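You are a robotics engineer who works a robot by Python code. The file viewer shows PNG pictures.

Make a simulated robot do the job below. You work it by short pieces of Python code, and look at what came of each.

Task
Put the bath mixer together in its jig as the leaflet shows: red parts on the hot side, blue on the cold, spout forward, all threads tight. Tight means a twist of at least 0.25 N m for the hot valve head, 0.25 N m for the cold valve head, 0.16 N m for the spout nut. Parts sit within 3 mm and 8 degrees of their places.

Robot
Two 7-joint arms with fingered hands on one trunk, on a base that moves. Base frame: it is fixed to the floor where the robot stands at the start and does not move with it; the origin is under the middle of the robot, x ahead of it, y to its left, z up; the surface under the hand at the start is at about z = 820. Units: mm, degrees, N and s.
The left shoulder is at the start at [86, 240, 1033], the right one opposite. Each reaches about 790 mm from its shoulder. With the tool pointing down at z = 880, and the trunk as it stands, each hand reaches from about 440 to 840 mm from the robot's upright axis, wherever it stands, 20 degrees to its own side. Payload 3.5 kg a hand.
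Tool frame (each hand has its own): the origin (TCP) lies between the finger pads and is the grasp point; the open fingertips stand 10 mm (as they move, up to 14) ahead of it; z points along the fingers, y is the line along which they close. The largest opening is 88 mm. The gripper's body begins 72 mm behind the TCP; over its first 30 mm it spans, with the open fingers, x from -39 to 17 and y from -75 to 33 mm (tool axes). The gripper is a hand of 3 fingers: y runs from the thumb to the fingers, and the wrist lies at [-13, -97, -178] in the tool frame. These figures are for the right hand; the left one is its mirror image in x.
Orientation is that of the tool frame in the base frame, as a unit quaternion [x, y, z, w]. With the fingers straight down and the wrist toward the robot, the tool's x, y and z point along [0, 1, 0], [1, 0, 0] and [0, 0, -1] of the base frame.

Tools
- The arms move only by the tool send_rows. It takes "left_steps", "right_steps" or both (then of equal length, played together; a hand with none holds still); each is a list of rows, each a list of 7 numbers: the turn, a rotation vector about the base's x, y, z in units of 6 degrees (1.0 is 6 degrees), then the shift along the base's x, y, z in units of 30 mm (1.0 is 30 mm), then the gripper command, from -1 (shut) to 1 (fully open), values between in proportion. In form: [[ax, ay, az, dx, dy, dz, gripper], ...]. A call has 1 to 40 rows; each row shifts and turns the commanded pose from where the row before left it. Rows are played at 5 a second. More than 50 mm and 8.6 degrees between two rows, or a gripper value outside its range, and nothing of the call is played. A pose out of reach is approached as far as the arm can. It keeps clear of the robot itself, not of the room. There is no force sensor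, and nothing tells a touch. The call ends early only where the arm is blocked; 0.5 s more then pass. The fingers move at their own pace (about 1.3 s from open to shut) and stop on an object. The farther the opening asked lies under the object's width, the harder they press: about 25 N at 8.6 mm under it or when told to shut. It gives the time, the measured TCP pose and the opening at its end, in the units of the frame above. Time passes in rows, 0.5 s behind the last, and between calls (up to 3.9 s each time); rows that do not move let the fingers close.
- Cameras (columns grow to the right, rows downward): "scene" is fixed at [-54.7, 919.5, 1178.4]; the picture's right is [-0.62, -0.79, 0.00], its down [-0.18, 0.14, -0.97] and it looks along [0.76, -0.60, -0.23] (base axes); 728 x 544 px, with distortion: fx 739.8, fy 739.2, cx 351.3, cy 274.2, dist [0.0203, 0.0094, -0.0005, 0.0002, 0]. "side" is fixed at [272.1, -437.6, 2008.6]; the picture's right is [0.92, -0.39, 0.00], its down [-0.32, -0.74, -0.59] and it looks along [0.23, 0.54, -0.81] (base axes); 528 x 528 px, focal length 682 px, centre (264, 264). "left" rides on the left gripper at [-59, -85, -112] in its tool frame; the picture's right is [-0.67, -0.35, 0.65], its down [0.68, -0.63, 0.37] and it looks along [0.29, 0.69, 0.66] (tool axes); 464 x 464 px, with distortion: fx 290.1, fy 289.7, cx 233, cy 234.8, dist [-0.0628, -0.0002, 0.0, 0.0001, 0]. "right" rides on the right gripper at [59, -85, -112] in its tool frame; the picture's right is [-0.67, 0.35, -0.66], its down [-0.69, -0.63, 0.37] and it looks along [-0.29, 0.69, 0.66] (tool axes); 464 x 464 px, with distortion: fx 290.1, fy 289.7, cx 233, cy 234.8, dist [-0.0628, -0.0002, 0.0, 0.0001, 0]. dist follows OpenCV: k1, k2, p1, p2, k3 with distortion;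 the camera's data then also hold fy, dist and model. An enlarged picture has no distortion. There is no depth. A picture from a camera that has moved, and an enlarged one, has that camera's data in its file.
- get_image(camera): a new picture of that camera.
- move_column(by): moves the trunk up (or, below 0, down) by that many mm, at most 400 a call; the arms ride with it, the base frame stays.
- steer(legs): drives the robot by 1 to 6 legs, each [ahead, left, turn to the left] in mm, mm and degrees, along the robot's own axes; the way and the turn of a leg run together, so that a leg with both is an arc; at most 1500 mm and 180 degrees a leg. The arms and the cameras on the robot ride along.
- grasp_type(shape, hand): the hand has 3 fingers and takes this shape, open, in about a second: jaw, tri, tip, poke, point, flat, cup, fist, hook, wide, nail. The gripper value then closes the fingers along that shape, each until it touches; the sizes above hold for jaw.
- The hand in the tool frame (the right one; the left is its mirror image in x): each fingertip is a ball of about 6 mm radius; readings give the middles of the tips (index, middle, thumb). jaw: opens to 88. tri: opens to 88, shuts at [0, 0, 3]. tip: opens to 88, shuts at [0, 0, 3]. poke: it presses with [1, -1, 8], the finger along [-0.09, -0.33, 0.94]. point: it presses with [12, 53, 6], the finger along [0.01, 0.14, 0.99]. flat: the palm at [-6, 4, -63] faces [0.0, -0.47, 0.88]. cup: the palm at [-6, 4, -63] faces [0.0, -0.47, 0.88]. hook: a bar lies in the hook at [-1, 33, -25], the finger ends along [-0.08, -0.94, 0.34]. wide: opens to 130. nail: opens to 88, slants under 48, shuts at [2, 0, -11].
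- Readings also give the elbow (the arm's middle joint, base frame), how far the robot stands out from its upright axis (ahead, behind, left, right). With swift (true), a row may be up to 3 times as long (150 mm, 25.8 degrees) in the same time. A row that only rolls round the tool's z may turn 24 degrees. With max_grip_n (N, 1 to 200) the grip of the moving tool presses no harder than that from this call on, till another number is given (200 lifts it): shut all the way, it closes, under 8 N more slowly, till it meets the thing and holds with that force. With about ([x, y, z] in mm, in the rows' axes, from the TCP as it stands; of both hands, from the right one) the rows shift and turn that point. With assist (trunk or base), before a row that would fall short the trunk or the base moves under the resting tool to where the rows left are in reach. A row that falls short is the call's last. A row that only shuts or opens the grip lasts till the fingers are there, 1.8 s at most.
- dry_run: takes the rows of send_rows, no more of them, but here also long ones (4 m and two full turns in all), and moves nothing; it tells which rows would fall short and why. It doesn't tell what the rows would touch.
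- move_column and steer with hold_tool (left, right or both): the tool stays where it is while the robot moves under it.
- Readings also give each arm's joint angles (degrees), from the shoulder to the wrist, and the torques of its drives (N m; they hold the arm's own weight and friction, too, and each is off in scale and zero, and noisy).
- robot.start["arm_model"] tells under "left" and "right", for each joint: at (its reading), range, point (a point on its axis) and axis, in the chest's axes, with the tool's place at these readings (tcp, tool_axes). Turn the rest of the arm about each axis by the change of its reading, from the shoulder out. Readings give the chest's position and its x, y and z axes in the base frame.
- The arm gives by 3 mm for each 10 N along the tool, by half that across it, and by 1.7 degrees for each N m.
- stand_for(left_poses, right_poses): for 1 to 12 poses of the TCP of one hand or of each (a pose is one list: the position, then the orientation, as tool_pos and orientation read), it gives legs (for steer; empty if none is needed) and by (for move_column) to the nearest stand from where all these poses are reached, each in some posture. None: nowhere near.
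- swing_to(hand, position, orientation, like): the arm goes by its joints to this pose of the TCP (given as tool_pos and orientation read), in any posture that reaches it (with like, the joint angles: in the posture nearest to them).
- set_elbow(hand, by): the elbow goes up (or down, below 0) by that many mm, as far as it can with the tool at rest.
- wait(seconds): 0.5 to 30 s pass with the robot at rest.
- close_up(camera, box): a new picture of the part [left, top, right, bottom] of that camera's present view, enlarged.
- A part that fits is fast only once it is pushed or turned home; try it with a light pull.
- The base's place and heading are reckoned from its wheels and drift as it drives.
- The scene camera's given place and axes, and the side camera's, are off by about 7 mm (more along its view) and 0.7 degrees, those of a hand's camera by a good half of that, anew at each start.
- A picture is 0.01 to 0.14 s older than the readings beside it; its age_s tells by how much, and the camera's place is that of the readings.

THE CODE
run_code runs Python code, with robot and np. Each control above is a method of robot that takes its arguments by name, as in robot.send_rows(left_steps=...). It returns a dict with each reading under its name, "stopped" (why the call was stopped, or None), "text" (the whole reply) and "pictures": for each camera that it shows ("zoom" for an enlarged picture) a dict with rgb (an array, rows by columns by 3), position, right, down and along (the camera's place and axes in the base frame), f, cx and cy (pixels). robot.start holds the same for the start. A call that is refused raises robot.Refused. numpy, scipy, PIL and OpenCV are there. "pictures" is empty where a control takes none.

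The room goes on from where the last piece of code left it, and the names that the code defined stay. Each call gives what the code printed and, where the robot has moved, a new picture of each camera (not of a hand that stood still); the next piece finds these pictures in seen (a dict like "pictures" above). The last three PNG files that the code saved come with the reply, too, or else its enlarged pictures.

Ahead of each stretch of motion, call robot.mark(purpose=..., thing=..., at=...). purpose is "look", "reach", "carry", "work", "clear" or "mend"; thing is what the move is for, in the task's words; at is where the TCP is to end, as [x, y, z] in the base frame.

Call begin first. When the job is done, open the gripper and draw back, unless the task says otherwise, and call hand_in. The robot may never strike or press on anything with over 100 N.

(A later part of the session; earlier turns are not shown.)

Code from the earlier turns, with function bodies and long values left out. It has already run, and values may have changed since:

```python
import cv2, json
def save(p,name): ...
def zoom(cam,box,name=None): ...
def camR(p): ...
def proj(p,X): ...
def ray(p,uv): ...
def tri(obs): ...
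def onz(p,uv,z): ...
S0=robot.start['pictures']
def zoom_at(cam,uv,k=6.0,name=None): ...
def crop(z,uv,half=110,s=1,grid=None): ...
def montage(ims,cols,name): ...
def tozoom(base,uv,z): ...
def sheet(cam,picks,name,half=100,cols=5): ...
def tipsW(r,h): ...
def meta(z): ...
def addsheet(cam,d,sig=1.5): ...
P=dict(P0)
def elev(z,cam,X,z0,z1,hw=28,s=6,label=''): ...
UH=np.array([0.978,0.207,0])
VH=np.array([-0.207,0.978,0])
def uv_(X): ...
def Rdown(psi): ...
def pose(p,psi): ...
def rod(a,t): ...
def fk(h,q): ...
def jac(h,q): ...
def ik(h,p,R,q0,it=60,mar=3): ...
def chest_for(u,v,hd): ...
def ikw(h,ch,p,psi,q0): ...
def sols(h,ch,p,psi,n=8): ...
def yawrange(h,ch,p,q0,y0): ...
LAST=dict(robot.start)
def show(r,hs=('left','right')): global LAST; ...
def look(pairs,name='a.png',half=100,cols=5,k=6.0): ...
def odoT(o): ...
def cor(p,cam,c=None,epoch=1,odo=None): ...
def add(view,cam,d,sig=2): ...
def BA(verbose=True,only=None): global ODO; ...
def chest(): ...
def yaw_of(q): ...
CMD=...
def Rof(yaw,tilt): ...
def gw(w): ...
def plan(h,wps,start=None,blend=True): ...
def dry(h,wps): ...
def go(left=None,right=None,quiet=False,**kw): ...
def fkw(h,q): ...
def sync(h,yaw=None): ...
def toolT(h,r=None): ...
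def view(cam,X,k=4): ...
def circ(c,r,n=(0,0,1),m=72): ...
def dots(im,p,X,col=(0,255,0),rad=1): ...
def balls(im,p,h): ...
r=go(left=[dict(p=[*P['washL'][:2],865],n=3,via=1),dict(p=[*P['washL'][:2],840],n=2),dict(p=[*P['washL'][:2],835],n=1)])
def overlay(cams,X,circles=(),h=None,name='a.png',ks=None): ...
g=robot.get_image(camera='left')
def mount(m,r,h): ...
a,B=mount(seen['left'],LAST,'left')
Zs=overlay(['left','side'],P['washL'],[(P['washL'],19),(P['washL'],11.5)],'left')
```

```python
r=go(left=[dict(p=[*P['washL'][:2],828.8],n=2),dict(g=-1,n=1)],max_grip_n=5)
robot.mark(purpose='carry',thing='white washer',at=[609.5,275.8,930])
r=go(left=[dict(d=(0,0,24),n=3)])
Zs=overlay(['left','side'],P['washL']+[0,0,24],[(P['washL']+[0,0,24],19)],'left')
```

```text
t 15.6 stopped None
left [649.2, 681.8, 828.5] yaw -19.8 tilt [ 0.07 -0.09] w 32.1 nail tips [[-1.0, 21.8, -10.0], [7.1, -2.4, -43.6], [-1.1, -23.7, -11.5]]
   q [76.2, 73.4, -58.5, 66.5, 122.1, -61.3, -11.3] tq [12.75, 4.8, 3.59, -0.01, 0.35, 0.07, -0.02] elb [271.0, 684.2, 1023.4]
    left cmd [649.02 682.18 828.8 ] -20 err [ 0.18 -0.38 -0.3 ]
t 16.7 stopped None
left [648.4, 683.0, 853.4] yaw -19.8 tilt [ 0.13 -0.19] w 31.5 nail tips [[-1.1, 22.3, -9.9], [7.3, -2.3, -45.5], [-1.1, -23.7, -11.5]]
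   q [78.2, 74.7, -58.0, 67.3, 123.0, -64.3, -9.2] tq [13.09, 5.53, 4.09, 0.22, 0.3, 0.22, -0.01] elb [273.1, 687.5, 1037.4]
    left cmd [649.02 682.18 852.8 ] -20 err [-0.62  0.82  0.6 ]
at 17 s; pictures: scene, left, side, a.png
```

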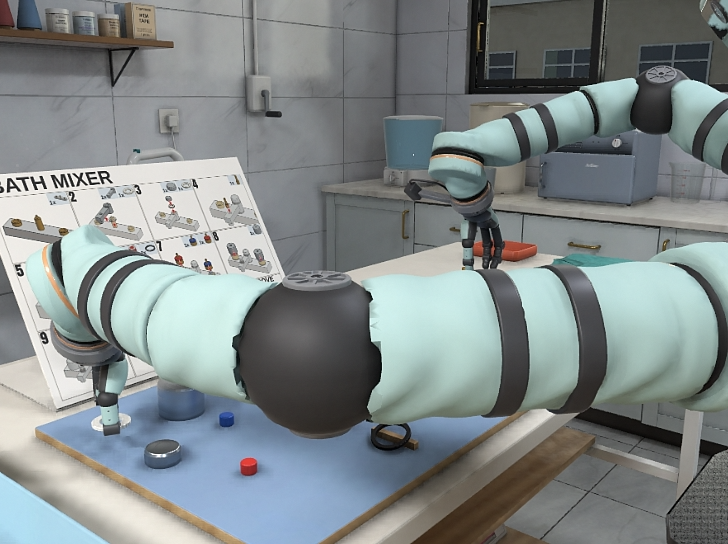

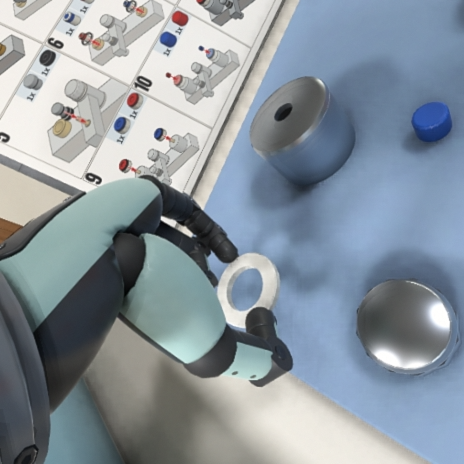

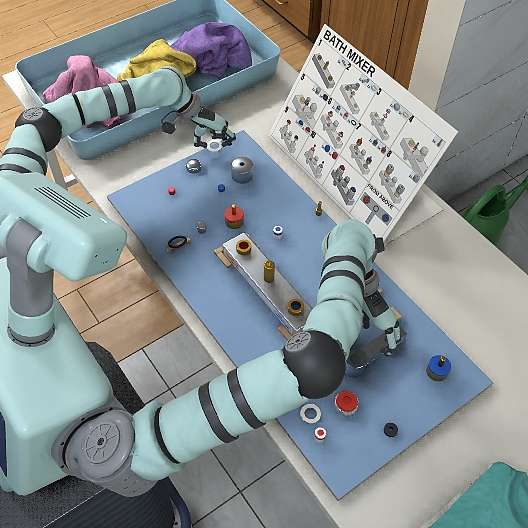

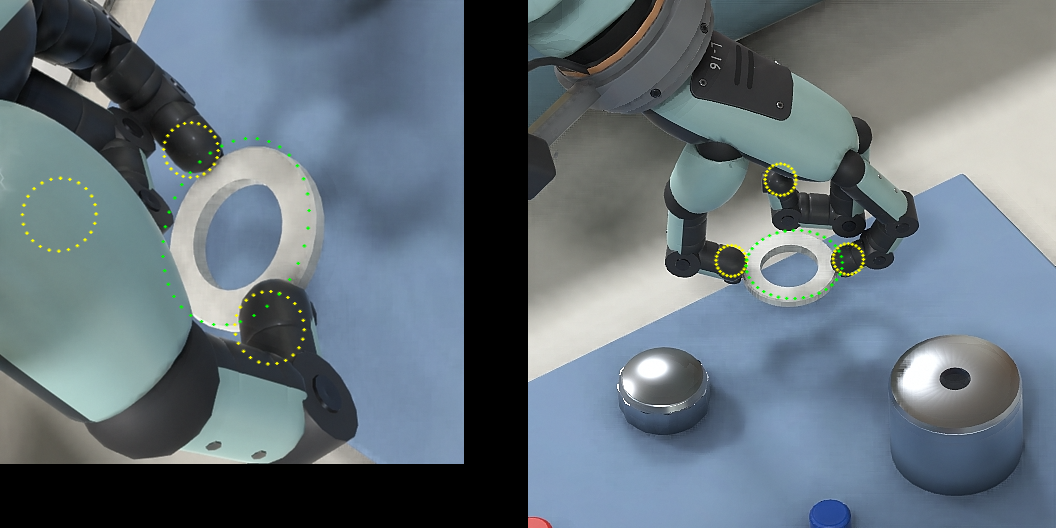

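```python
r=go(left=[dict(d=(0,-20,70),n=3,via=1),dict(p=[P['post'][0],P['post'][1]+10,950],v=36,via=1),dict(p=[*P['post'][:2],932],n=2),dict(p=[*P['post'][:2],917],n=2,hold=1)])
from scipy.ndimage import gaussian_filter,map_coordinates
from scipy.optimize import minimize
def edgepts(model,X,n,cp):
    n=np.array(n,float);n/=np.linalg.norm(n);v=np.array(X)-cp;a=v-n*(v@n);a/=np.linalg.norm(a);b=np.cross(n,a);pts=[];tan=[]
    for e in model:
        if e[0]=='c':
            _,dz,rr,arc=e;t=np.radians(np.arange(0,360,6.))
            if arc=='far':t=t[np.cos(t)>0.05]
            if arc=='near':t=t[np.cos(t)<-0.05]
            pts.append(X+dz*n+rr*(np.cos(t)[:,None]*a+np.sin(t)[:,None]*b));tan.append(-np.sin(t)[:,None]*a+np.cos(t)[:,None]*b)
        else:
            _,z0,z1,rr=e;zs=np.linspace(z0,z1,max(4,int(abs(z1-z0)/1.2)));d=np.linalg.norm(v-n*(v@n));s=rr/d
            for sg in(-1,1):
                pts.append(X+zs[:,None]*n+rr*(sg*np.sqrt(1-s*s)*b-s*a));tan.append(np.tile(n,(len(zs),1)))
    return np.vstack(pts),np.vstack(tan)
def grads(z,sig):
    key='g%.1f'%sig
    if key not in z:
        I=np.sqrt(z['rgb'].astype(np.float32)/255)
        z[key]=(gaussian_filter(I,(sig,sig,0),order=(0,1,0))*sig,gaussian_filter(I,(sig,sig,0),order=(1,0,0))*sig)
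    return z[key]
def escore(z,p,model,X,n,sig):
    pts,tan=edgepts(model,X,n,p['position']);uv=proj(p,pts)-.5;t=proj(p,pts+.1*tan)-.5-uv;t/=np.linalg.norm(t,axis=1)[:,None]+1e-9
    gx,gy=grads(z,sig);mx=uv[None,:,0].astype(np.float32);my=uv[None,:,1].astype(np.float32)
    a=cv2.remap(gx,mx,my,cv2.INTER_CUBIC)[0];b=cv2.remap(gy,mx,my,cv2.INTER_CUBIC)[0]
    gn=np.linalg.norm(-a*t[:,1:]+b*t[:,:1],axis=1);gt=np.linalg.norm(a*t[:,:1]+b*t[:,1:],axis=1)
    return np.mean(np.sqrt(np.maximum(gn-.7*gt,0)+.003))
def snap(z,cam,model,X,n=(0,0,1),rng_=3.,depth=False,tilt=False):
    p=cor(meta2(z),cam);X=np.array(X,float);v=X-p['position'];D=np.linalg.norm(v);v/=D;e1=np.cross(v,[0,0,1.]);e1/=np.linalg.norm(e1);e2=np.cross(v,e1);px=D/z['f'];n=np.array(n,float)
    st=max(2.5*px,.4);g=np.arange(-rng_,rng_+1e-6,st);s0=max(2.,round(st/px*.7))
    best=max((escore(z,p,model,X+a*e1+b*e2,n,s0)*(1-.1*(a*a+b*b)/rng_**2),a,b) for a in g for b in g)
    def un(x):
        k=2;Y=X+x[0]*e1+x[1]*e2;nn=n
        if depth: Y=Y+x[k]*4*v;k+=1
        if tilt: nn=n+np.array([x[k],x[k+1],0])*.06
        return Y,nn/np.linalg.norm(nn)
    x=np.r_[best[1:],np.zeros(depth+2*tilt)]
    for sig in(s0,1.2):
        x=minimize(lambda x:-escore(z,p,model,*un(x),sig),x,method='Nelder-Mead',options=dict(initial_simplex=np.vstack([x,x+np.eye(len(x))*sig*px]),xatol=.01,fatol=1e-5)).x
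    Y,nn=un(x);return Y,nn,(e1,e2,v)
def meta2(z): return {a:b for a,b in z.items() if a in('position','right','down','along','f','cx','cy','fy','dist')}
meta=meta2
MOD={'wash':[('c',0,11.5,'all'),('c',0,19,'far'),('c',-3.4,19,'near')],
     'post':[('s',-14,-55,11),('s',-2,-9,4),('c',0,2.9,'far')]}
def rel(cams,tm,TX,hm,HX,hn=(0,0,1),ks=None,tilt=False,zsig=.7,rng_=3,name='a.png',at=None,trng=None):
    """measure held part (model hm, guess HX) against target (model tm at known TX)"""
    TX=np.array(TX,float);HX=np.array(HX,float);A=[[0,0,1/zsig],[.1,0,0],[0,.1,0]];b=[0,0,0];ims=[];out={}
    for cam in cams:
        z=view(cam,(TX+HX)/2 if at is None else at,(ks or {}).get(cam,6 if cam in('side','scene') else 2.5));p=cor(meta2(z),cam);im=z['rgb'].copy()
        T,_,_=snap(z,cam,tm,TX,rng_=trng or 3) if tm else (TX,0,0);off=T-TX
        H,nn,(e1,e2,v)=snap(z,cam,hm,HX+off,hn,rng_=rng_,tilt=tilt and cam in('left','right'))
        d=H-off-HX;sg=.25 if cam in('left','right') else .3
        for e in(e1,e2): A.append(e/sg);b.append(d@e/sg)
        if tm: dots(im,p,edgepts(tm,T,(0,0,1),p['position'])[0]-0,(255,0,255),.8)
        dots(im,p,edgepts(hm,H,nn,p['position'])[0],(0,255,0),.8);ims.append(im[:,100:628] if cam=='scene' else im)
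        print(cam,'target off',off.round(2),'held d',d.round(2),'at guess z ->',(d-v*d[2]/v[2]).round(2),'tilt',np.degrees(nn[:2]).round(1));out[cam]=(z,T,H,nn)
    A=np.array(A);b=np.array(b);d=np.linalg.lstsq(A,b,rcond=None)[0];montage(ims,min(len(ims),3),name)
    print('held at',(HX+d).round(2),'held-target',(HX+d-TX).round(2),'res',(A@d-b).round(1));rel.out=out
    return HX+d
H=rel(['left','side','scene'],MOD['post'],P['post'],MOD['wash'],CMD['left']['p']+[0,0,7.5],tilt=True)
```

```text
t 21.0 stopped None
left [609.8, 273.8, 921.3] yaw -19.8 tilt [ 0.32 -0.06] w 0.0 nail tips [[-4.0, 2.6, -10.8], [6.8, -2.8, -45.8], [-2.5, -5.8, -13.5]]
   q [107.7, 49.6, -74.1, 107.8, 91.2, -78.3, 78.7] tq [9.92, 1.05, 1.51, 0.51, 1.15, 0.02, -0.04] elb [390.9, 575.7, 1100.7]
    left cmd [609.54 275.8  917.  ] -20 err [ 0.26 -2.    4.3 ]
left target off [1.94 2.04 2.27] held d [ 1.35 -1.    0.99] at guess z -> [ 2.27 -0.75  0.  ] tilt [-2.   2.2]
side target off [0.54 0.67 0.61] held d [1.67 1.95 1.79] at guess z -> [ 2.22  3.12 -0.  ] tilt [0. 0.]
scene target off [0.12 0.1  0.06] held d [-0.74 -0.24 -1.32] at guess z -> [-4.18  3.13  0.  ] tilt [0. 0.]
held at [610.65 275.78 924.83] held-target [ 1.11 -0.02 -4.05] res [ 0.5  0.1 -0.  -4.   1.7  1.1  8.3 -4.8 -6.3]
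at 21 s; pictures: scene, left, side, a.png
```

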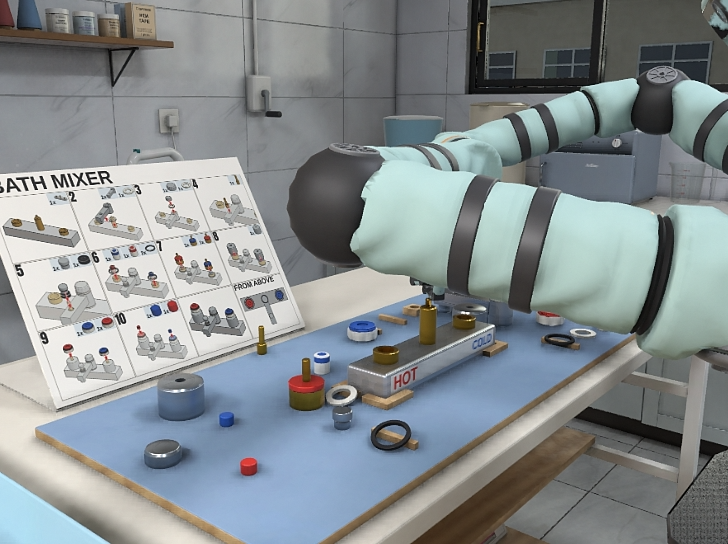

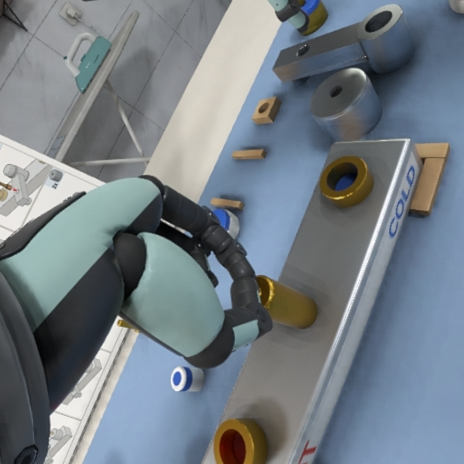

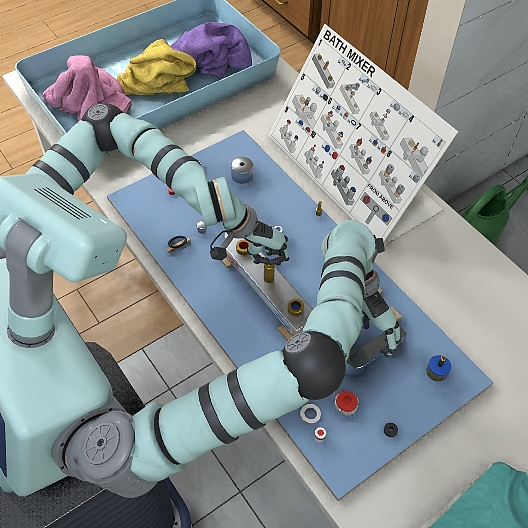

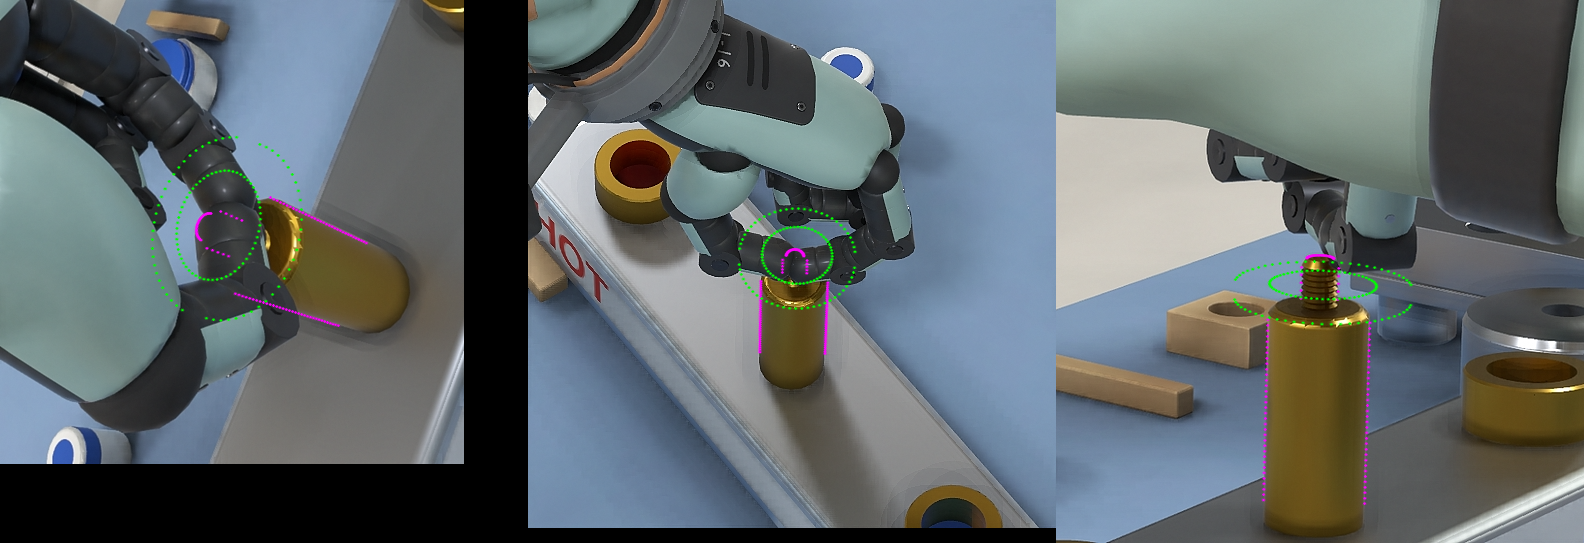

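```python
z1=zoom('scene',[280,340,400,430],'a.png')
z2=zoom('side',[180,190,268,278],'b.png')
print(onz(cor(S0['scene'],'scene'),(341,393),840))
```

```text
[599.55 425.59 840.  ]
at 21 s; pictures: a.png, b.png
```

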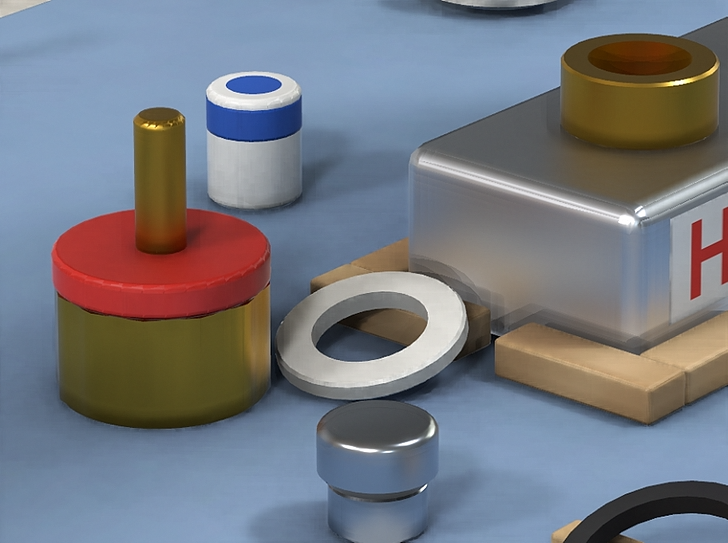

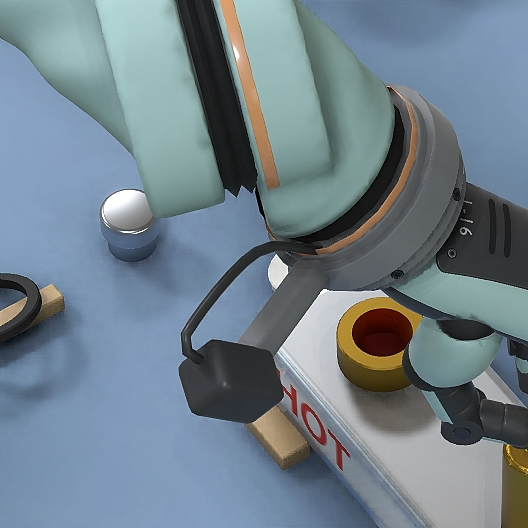

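```python
robot.mark(purpose='mend',thing='white washer',at=[599,426,915])
r=go(left=[dict(d=(0,0,25),n=2,via=1),dict(p=[599,424,925],yaw=8,n=5,g=gw(52))],max_grip_n=200,quiet=True)
r=show(robot.grasp_type(shape='tri',hand='left'),['left']);CMD['left']['g']=1
W=np.array([599,426,842.]);nW=np.array([0,0,1.])+np.tan(np.radians(15))*VH
Zs=overlay(['left','side','scene'],W,[(W,19,nW),(W,11.5,nW)],ks={'left':3})
```

```text
left cmd [599. 424. 925.] 8 err [-0.3 -1.5 -2.1]
t 24.5 stopped None
left [599.2, 422.2, 923.3] yaw 8.2 tilt [-0.06 -0.25] w 79.6 tri tips [[-6.8, 49.4, 2.3], [7.9, 44.3, 4.1], [-1.4, -48.7, 2.3]]
   q [106.8, 69.2, -77.5, 116.0, 92.2, -86.2, 97.8] tq [13.06, 2.39, 4.07, -1.55, -0.44, -0.03, 0.03] elb [318.3, 649.0, 1117.7]
at 25 s; pictures: scene, left, side, a.png
```

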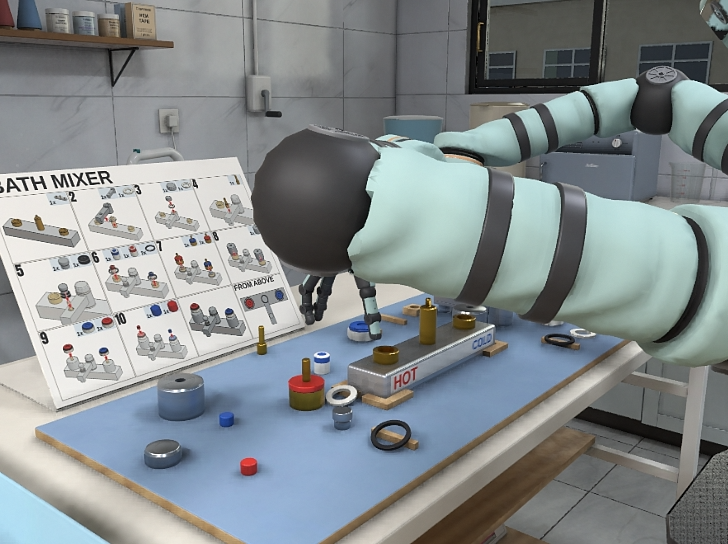

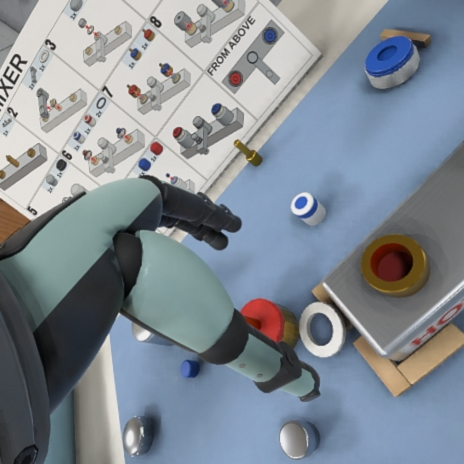

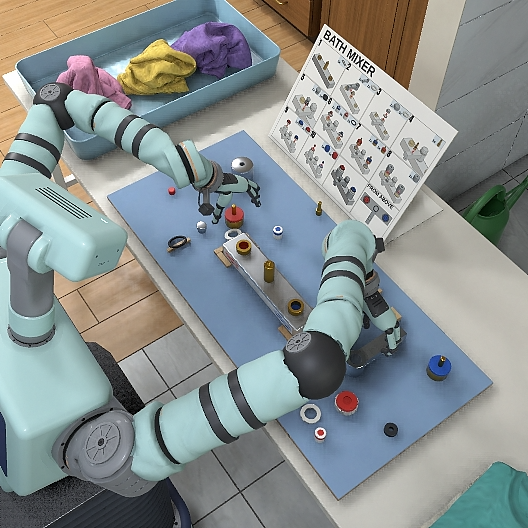

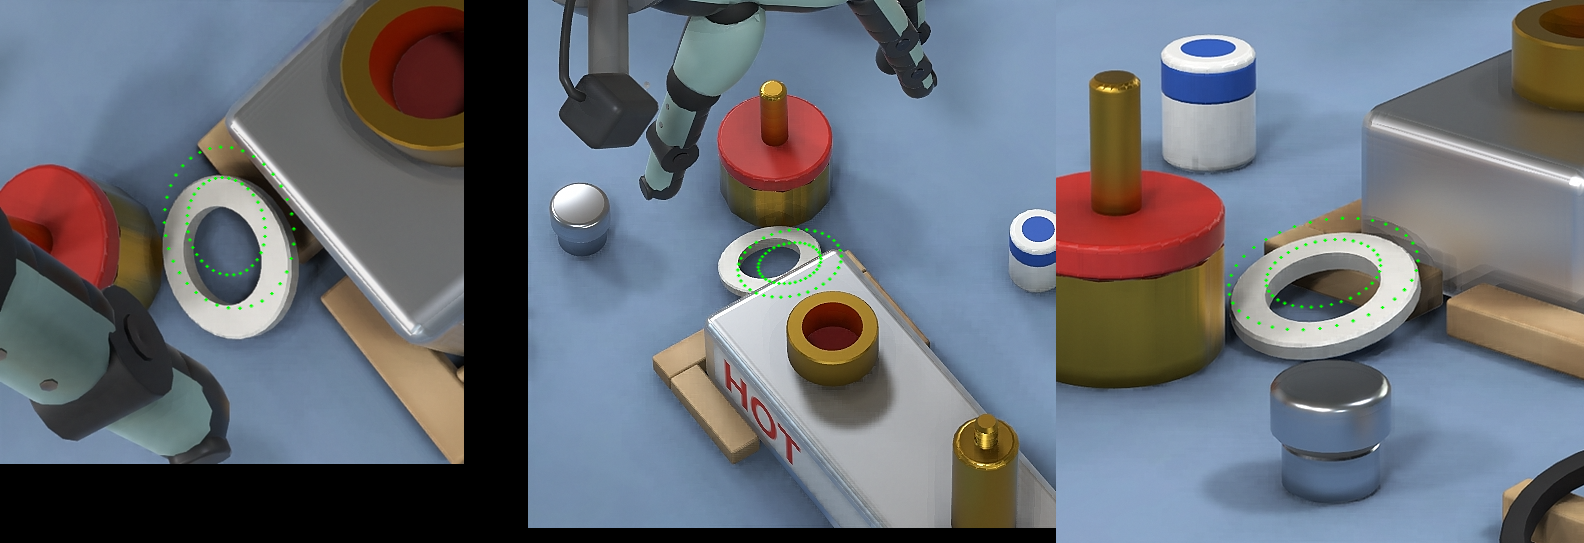

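```python
def fitmulti(Zs,model,X,n=(0,0,1),tilt=True,sigs=(4,2,1.2),offs=None):
    ps={c:cor(meta2(z),c.rstrip('0123456789')) for c,z in Zs.items()};X=np.array(X,float);n=np.array(n,float)/n[2]
    def un(x):
        nn=n+(np.array([x[3],x[4],0])*.05 if tilt else 0);return X+x[:3],nn/np.linalg.norm(nn)
    x=np.zeros(5 if tilt else 3)
    for s in sigs:
        x=minimize(lambda x:-sum(escore(Zs[c],ps[c],model,un(x)[0]+(offs or {}).get(c,0),un(x)[1],s) for c in Zs),x,method='Nelder-Mead',options=dict(initial_simplex=np.vstack([x,x+np.eye(len(x))*s*.3]),xatol=.02,fatol=1e-5)).x
    return un(x)
def drawfit(Zs,items,name='a.png'):
    ims=[]
    for c,z in Zs.items():
        p=cor(meta2(z),c.rstrip('0123456789'));im=z['rgb'].copy()
        for model,X,n in items: dots(im,p,edgepts(model,np.array(X),n,p['position'])[0],rad=.8)
        ims.append(im[:,100:628] if c.startswith('scene') else im)
    montage(ims,len(ims),name)
X,e=tri([(cor(Zs['left'],'left'),(225,255)),(cor(Zs['scene'],'scene'),(1323-1056+100,290))]);print(X,e)
W,nW=fitmulti(Zs,MOD['wash'],X,nW);print(W,nW,np.degrees(np.arccos(nW[2])),np.degrees(np.arctan2(nW[1],nW[0])),uv_(W))
drawfit(Zs,[(MOD['wash'],W,nW)])
pl=cor(Zs['left'],'left')
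for px,z in [((198,146),841.6),((320,297),841.6),((337,282),841.6),((226,125),869),((415,340),869)]:
    X=onz(pl,px,z);print(X,uv_(X))
ps=cor(Zs['scene'],'scene')
for px in [(1266,241),(1441,277),(1447,303),(1468,289)]: X=onz(ps,(px[0]-956,px[1]),841.6);print(X,uv_(X))
print(uv_(P['vhR']))
```

```text
[593.36 429.79 840.85] [0.4421055642348148, 0.442105564234773]
[593.16 430.27 841.82] [-0.04  0.27  0.96] 15.6634158267301 98.34061668758562 [ 16. 154. 842.]
[620.28 423.22 841.6 ] [ 41. 142. 842.]
[575.05 413.18 841.6 ] [ -5. 141. 842.]
[576.23 408.22 841.6 ] [ -5. 136. 842.]
[607.84 405.98 869.  ] [ 25. 128. 869.]
[555.23 393.83 869.  ] [-29. 127. 869.]
[619.92 424.42 841.6 ] [ 41. 143. 842.]
[583.5  408.44 841.6 ] [  2. 135. 842.]
[572.56 415.78 841.6 ] [ -7. 145. 842.]
[575.48 408.1  841.6 ] [ -6. 136. 842.]
[ 41. 187. 888.]
at 25 s; pictures: a.png
```

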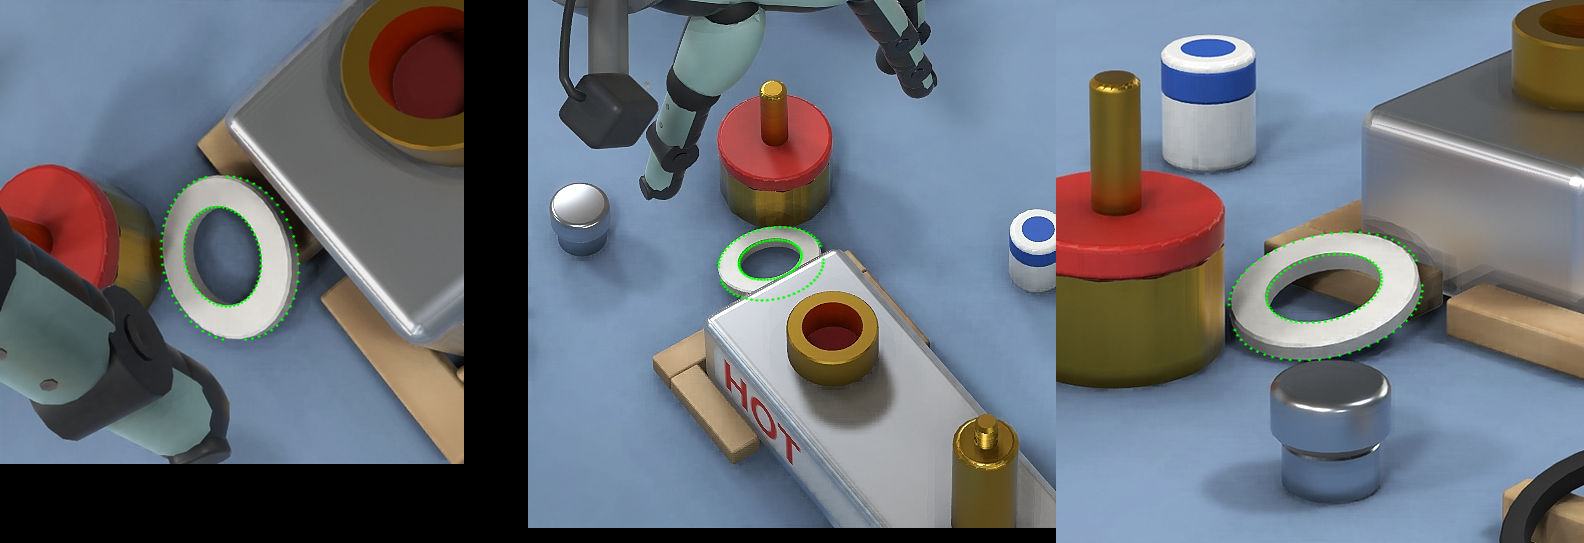

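```python
Wm=W-nW*1.7
for y in(-150,-160,-168):
    dry('left',[dict(p=[Wm[0],Wm[1],925],yaw=y,w=10),dict(p=[Wm[0],Wm[1],843])])
dry('left',[dict(p=[Wm[0],Wm[1],925],yaw=192,w=10),dict(p=[Wm[0],Wm[1],843])])
ch=chest()
for y in(-155,-168):
  for q in sols('left',ch,[Wm[0],Wm[1],843],y,25): print(y,q.round(0),uv_(fkw('left',q)[2][3]))
```

```text
18 left hand would fall short: row 13, 14, 15, 16, 17, 18 (row 13: joint 5 at its end (1 is at the shoulder); short by 1.0 mm and 5.0 degrees; another posture of the arm reaches the last pose; with assist the robot looks for a place from which the rows are in reach)
19 left hand would fall short: row 13, 14, 15, 16, 17, 18, 19 (row 13: joint 5 at its end (1 is at the shoulder); short by 1.0 mm and 5.0 degrees; another posture of the arm reaches the last pose; with assist the robot looks for a place from which the rows are in reach)
20 left hand would fall short: row 13, 14, 15, 16, 17, 18, 19, 20 (row 13: joint 5 at its end (1 is at the shoulder); short by 1.0 mm and 3.0 degrees; another posture of the arm reaches the last pose; with assist the robot looks for a place from which the rows are in reach)
21 left hand would fall short: row 11, 12, 13, 14, 15, 16, 17, 18, 19, 20, 21 (row 11: joint 5, 7 at its end (1 is at the shoulder); short by 1.0 mm and 5.0 degrees; another posture of the arm reaches the last pose; with assist the robot looks for a place from which the rows are in reach)
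-155 [ 101.   41.  -80.   56. -109.  139.   -1.] [-135.  306. 1048.]
-155 [122.  -6. 132.  55.   6. 150. -69.] [-160.   94. 1077.]
-155 [119.  -9. 124.  55.   3. 161. -80.] [-161.   89. 1063.]
-155 [  94.   39.  -65.   55. -131.  152.   -8.] [-137.  306. 1020.]
-155 [ 119.   -9.  123.   55.  -34. -161. -117.] [-161.   89. 1062.]
-155 [105.  41. -91.  56. -97. 132.   1.] [-135.  301. 1067.]
-155 [120.  -8. 127.  55.   5. 156. -76.] [-161.   91. 1068.]
-155 [119.  -9. 124.  55.   3. 161. -80.] [-161.   89. 1062.]
-155 [ 101.   41.  -82.   56. -108.  138.   -1.] [-135.  305. 1051.]
-155 [119.  -9. 124.  55.   3. 161. -80.] [-161.   89. 1062.]
-155 [ 112.   40. -107.   55.  -80.  124.    0.] [-135.  288. 1094.]
-168 [ 101.   38.  -80.   54. -124.  150.  -21.] [-132.  290. 1047.]
-168 [ 112.   37. -106.   54.  -91.  131.  -15.] [-132.  274. 1091.]
-168 [ 122.   32. -132.   54. -161. -121. -115.] [-136.  241. 1126.]
-168 [125.  -5. 142.  54.   0. 140. -69.] [-162.   93. 1091.]
-168 [ 107.   38.  -93.   54. -106.  139.  -16.] [-131.  285. 1069.]
-168 [  98.   37.  -73.   54. -134.  157.  -26.] [-132.  291. 1035.]
-168 [ 104.   38.  -88.   54. -113.  143.  -17.] [-132.  287. 1060.]
-168 [122.  -8. 132.  54.   1. 148. -78.] [-164.   86. 1076.]
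-168 [ 118.   35. -119.   54.  -76.  125.  -16.] [-133.  259. 1111.]
-168 [121.  -9. 128.  54.   1. 152. -83.] [-165.   83. 1068.]
at 25 s; pictures: scene, side
```

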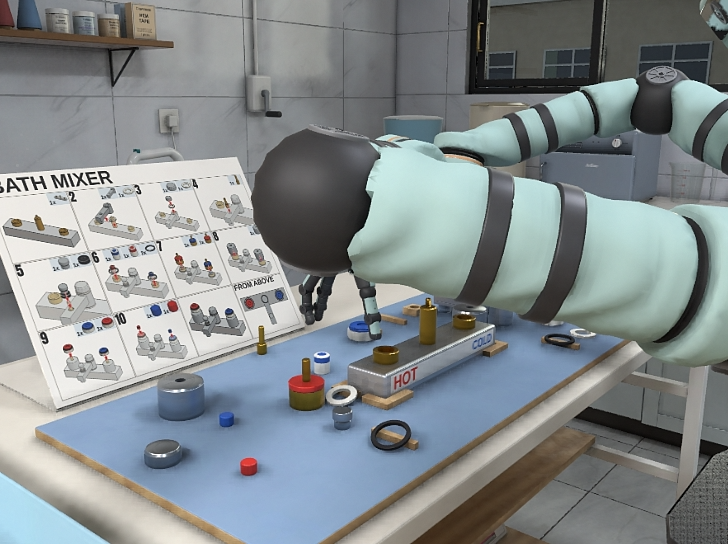

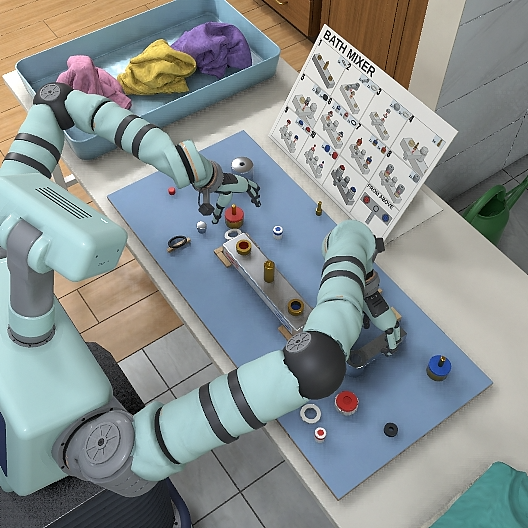

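```python
def yh(y): return np.array([np.cos(np.radians(y)),np.sin(np.radians(y)),0])
def xh(y): return np.array([-np.sin(np.radians(y)),np.cos(np.radians(y)),0])
T0=Wm+51*yh(8)+0.5*xh(8);T0[2]=842.8
robot.mark(purpose='mend',thing='white washer',at=list(map(float,T0-28*UH)))
r=go(left=[dict(p=T0+[0,0,35],g=1,n=3,via=1),dict(p=T0+[0,0,8],n=2),dict(p=T0,n=2,hold=1)])
Zs=overlay(['left','scene'],W,[(W,19,nW)],'left')
```

```text
t 26.5 stopped None
left [643.0, 437.9, 841.5] yaw 8.2 tilt [-0.06 -0.25] w 84.2 tri tips [[-6.8, 49.4, 2.3], [8.6, 49.7, 2.9], [-0.4, -49.8, 1.6]]
   q [97.6, 62.6, -80.4, 105.2, 78.8, -75.7, 92.1] tq [14.22, 2.99, 4.34, -0.51, -0.4, 0.02, 0.03] elb [343.4, 636.2, 1068.0]
    left cmd [643.66 437.41 842.8 ] 8 err [-0.66  0.49 -1.3 ]
at 27 s; pictures: scene, left, side, a.png
```

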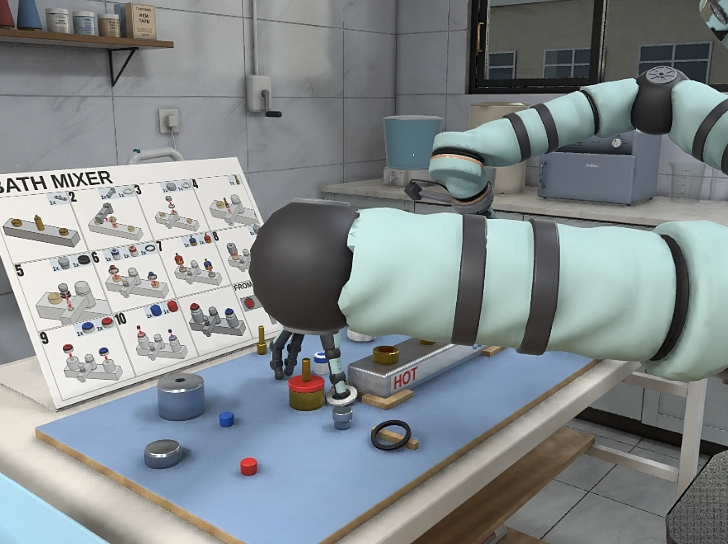

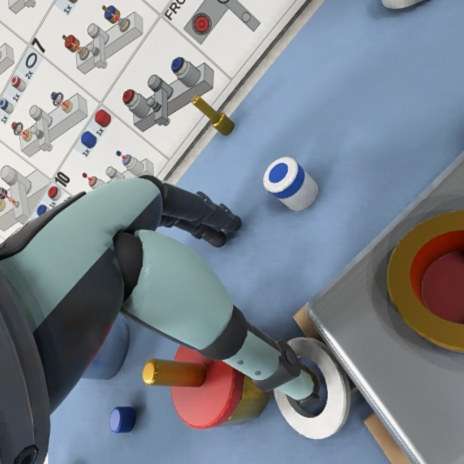

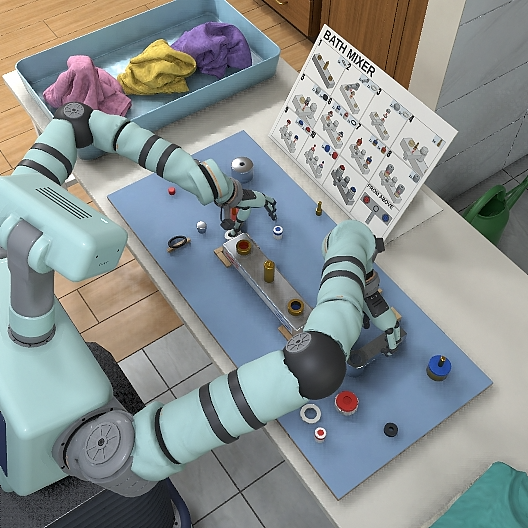

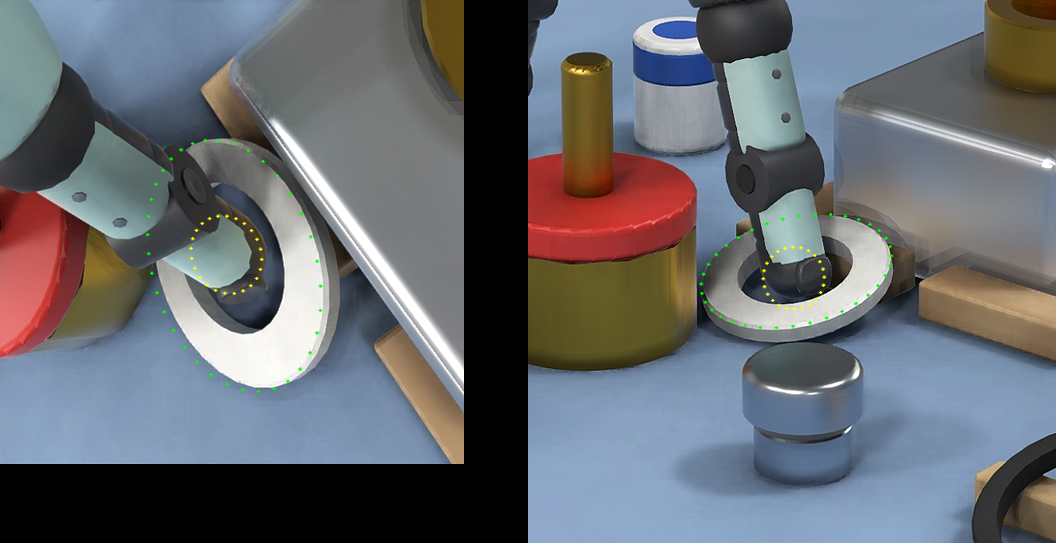

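```python
W2=W-35*UH
r=go(left=[dict(d=-38*UH,n=5),dict(d=2*UH+[0,0,2],n=1),dict(d=(0,0,16),n=2),dict(p=[W2[0],W2[1],862],g=gw(52),yaw=12,n=4,hold=1)])
Zs={c:view(c,W2,k) for c,k in(('left',3),('side',6),('scene',6))}
W2,nW2=fitmulti(Zs,MOD['wash'],W2,nW,sigs=(8,4,2,1.2));print(W2,nW2,uv_(W2));drawfit(Zs,[(MOD['wash'],W2,nW2)])
```

```text
t 29.6 stopped None
left [559.0, 423.8, 862.6] yaw 12.1 tilt [ 0.18 -0.14] w 55.8 tri tips [[-6.2, 31.6, 4.4], [8.0, 32.0, 2.4], [-0.2, -33.5, 3.3]]
   q [103.1, 71.0, -83.1, 126.8, 82.4, -87.3, 112.7] tq [11.71, 2.15, 3.85, -1.39, -0.41, -0.05, -0.02] elb [315.1, 658.5, 1096.9]
    left cmd [558.93 423.03 862.  ] 12 err [0.07 0.77 0.6 ]
[560.44 424.21 841.79] [-0.04  0.25  0.97] [-17. 155. 842.]
at 30 s; pictures: scene, left, side, a.png
```

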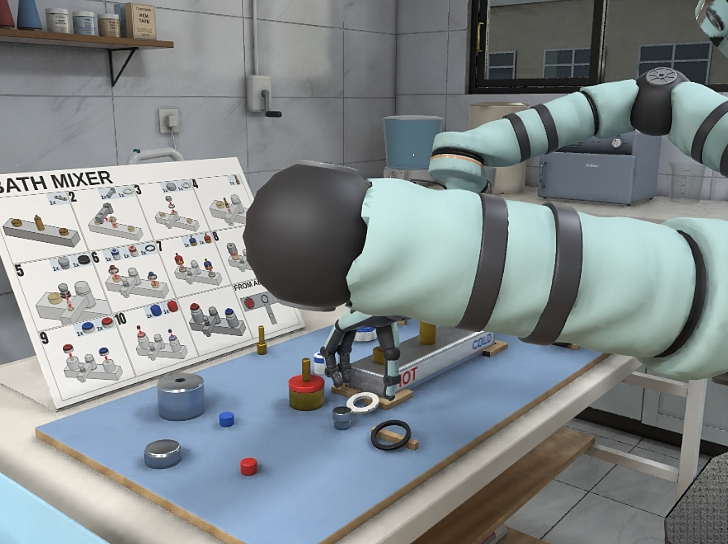

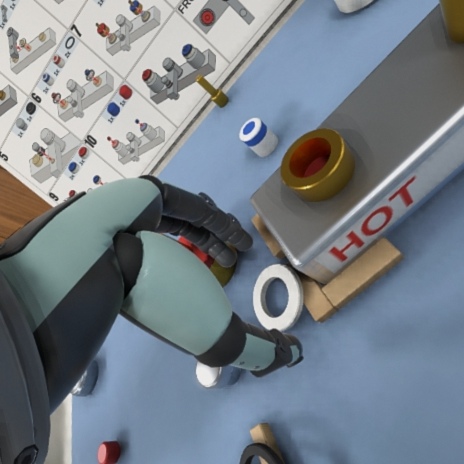

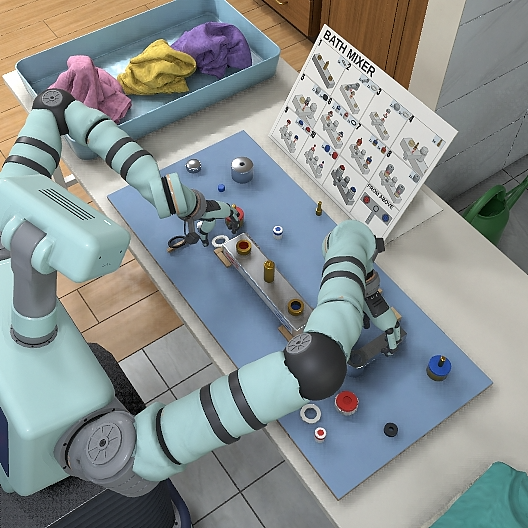

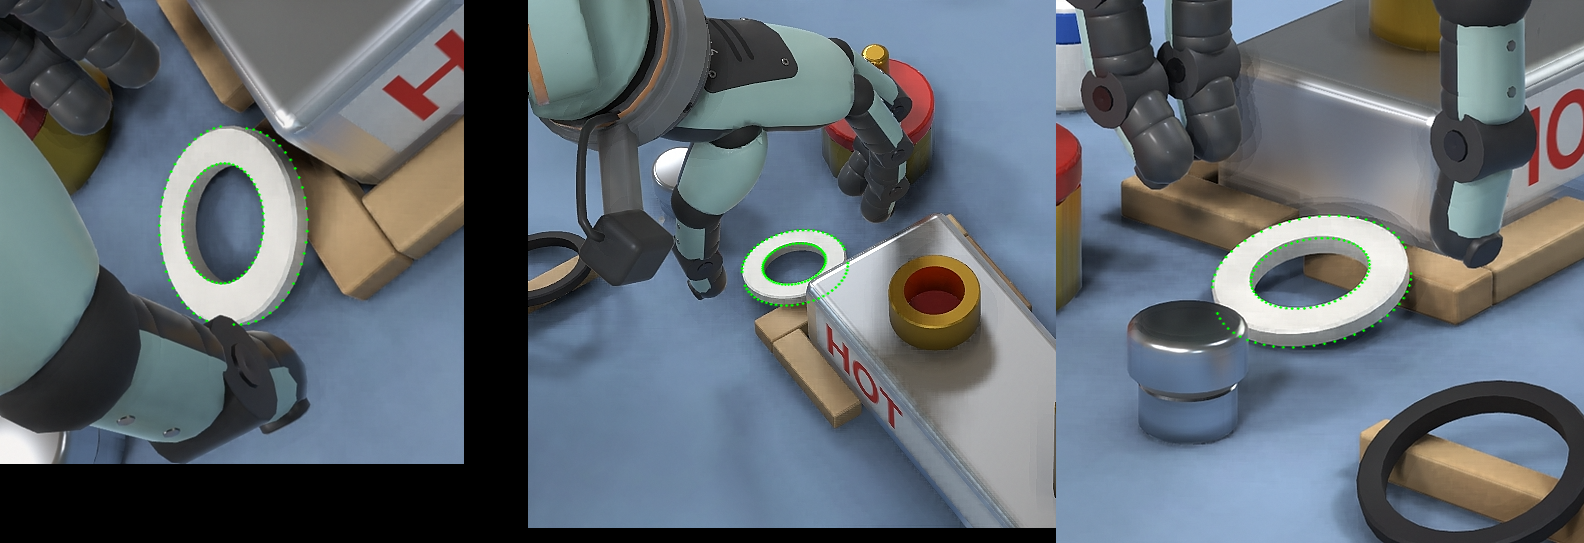

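```python
tl=-13*UH   # hand leans toward +v
print(Rof(12,tl).apply([0,0,-1]))
n13=Rof(12,tl).apply([0,0,-1]);Wm=W2-1.7*nW2
T0=Wm+3.3*n13+[0,0,.8]-.4*VH
robot.mark(purpose='mend',thing='white washer',at=list(map(float,T0)))
r=go(left=[dict(p=T0-4*UH+[0,0,8],tilt=tl,g=gw(50),n=2),dict(p=T0-4*UH,n=2,hold=1)],max_grip_n=10)
Zs=overlay(['left','scene'],W2,[(W2,19,nW2)],'left')
```

```text
[-0.05  0.22  0.97]
t 30.9 stopped None
left [555.7, 424.1, 845.1] yaw 12.1 tilt [  2.49 -12.84] w 52.6 tri tips [[-8.0, 30.8, 3.7], [8.1, 31.0, 2.1], [0.8, -31.4, 2.8]]
   q [93.6, 77.0, -78.9, 128.3, 72.9, -70.2, 109.9] tq [11.36, 2.52, 3.74, -0.25, -0.24, 0.04, 0.0] elb [281.3, 684.5, 1080.5]
    left cmd [556.53 423.29 844.17] 12 err [-0.83  0.81  0.93]
at 31 s; pictures: scene, left, side, a.png
```

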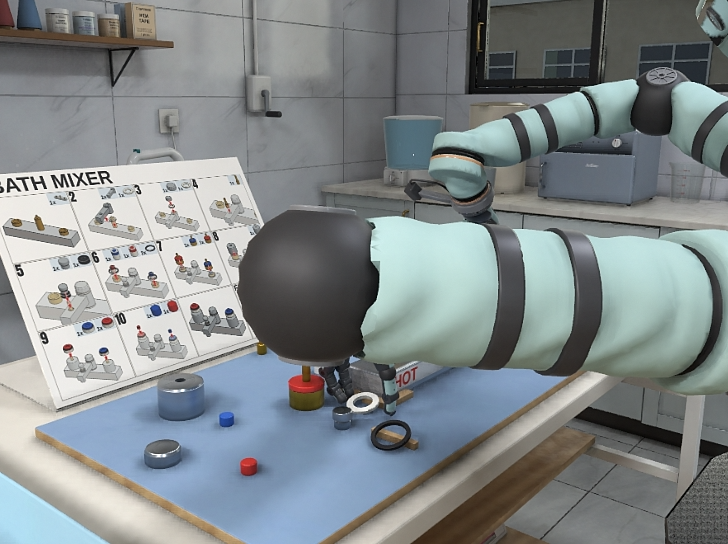

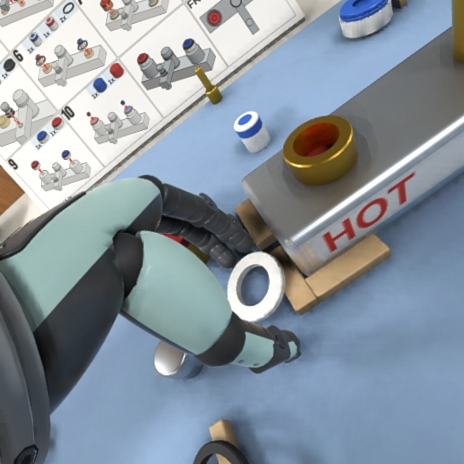

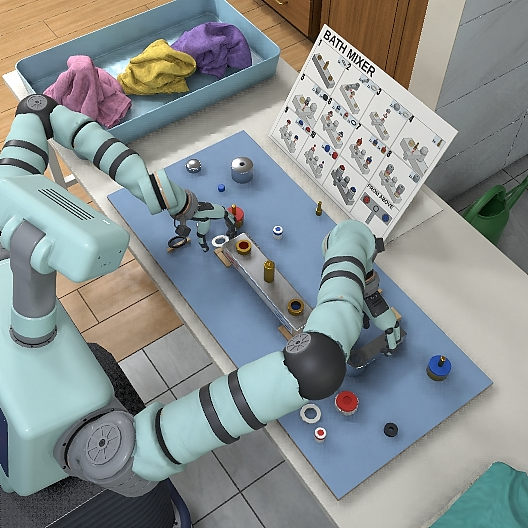

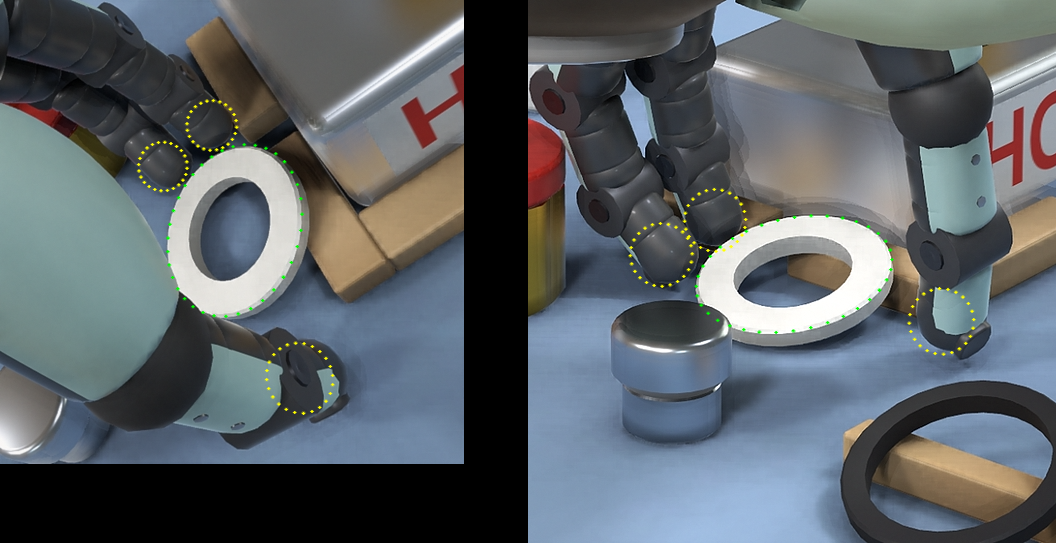

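```python
r=go(left=[dict(d=3*UH+[0,0,-1.3],g=gw(42),n=2),dict(g=-1,n=1)],max_grip_n=10)
r=go(left=[dict(d=(0,0,12),n=2,hold=1)])
def intool(h,X,n=None):
    p,R=toolT(h);return R.T@(np.array(X)-p) if n is None else (R.T@(np.array(X)-p),R.T@n)
Zs={c:view(c,W2+[0,0,12],k) for c,k in(('left',3),('scene',6))}
W3,nW3=fitmulti(Zs,MOD['wash'],W2+[0,0,12],nW2,sigs=(6,3,1.2));print(W3,nW3,intool('left',W3,nW3));drawfit(Zs,[(MOD['wash'],W3,nW3)])
```

```text
t 32.5 stopped None
left [559.1, 424.9, 844.4] yaw 12.2 tilt [  2.72 -12.59] w 32.0 tri tips [[-7.1, 23.4, 3.4], [7.5, 24.7, 2.8], [-0.4, -19.8, 1.8]]
   q [93.6, 76.7, -78.9, 127.7, 72.7, -70.1, 109.5] tq [10.07, 2.15, 2.99, 1.8, 0.74, 0.28, 0.01] elb [281.6, 680.2, 1073.9]
    left cmd [559.46 423.91 842.87] 12 err [-0.36  0.99  1.53]
t 33.6 stopped None
left [558.5, 423.2, 855.3] yaw 12.2 tilt [  2.58 -12.76] w 27.8 tri tips [[-7.2, 20.0, 3.7], [7.8, 21.4, 3.3], [-0.4, -18.1, 1.6]]
   q [95.0, 77.2, -78.3, 127.7, 75.4, -70.7, 108.7] tq [11.58, 2.66, 3.92, -0.31, -0.4, 0.0, 0.01] elb [283.5, 680.3, 1079.5]
    left cmd [559.46 423.91 854.87] 12 err [-0.96 -0.71  0.43]
[559.22 424.97 853.94] [0.15 0.34 0.93] (array([1.84, 1.08, 0.97]), array([ 0.08,  0.22, -0.97]))
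at 34 s; pictures: scene, left, side, a.png
```

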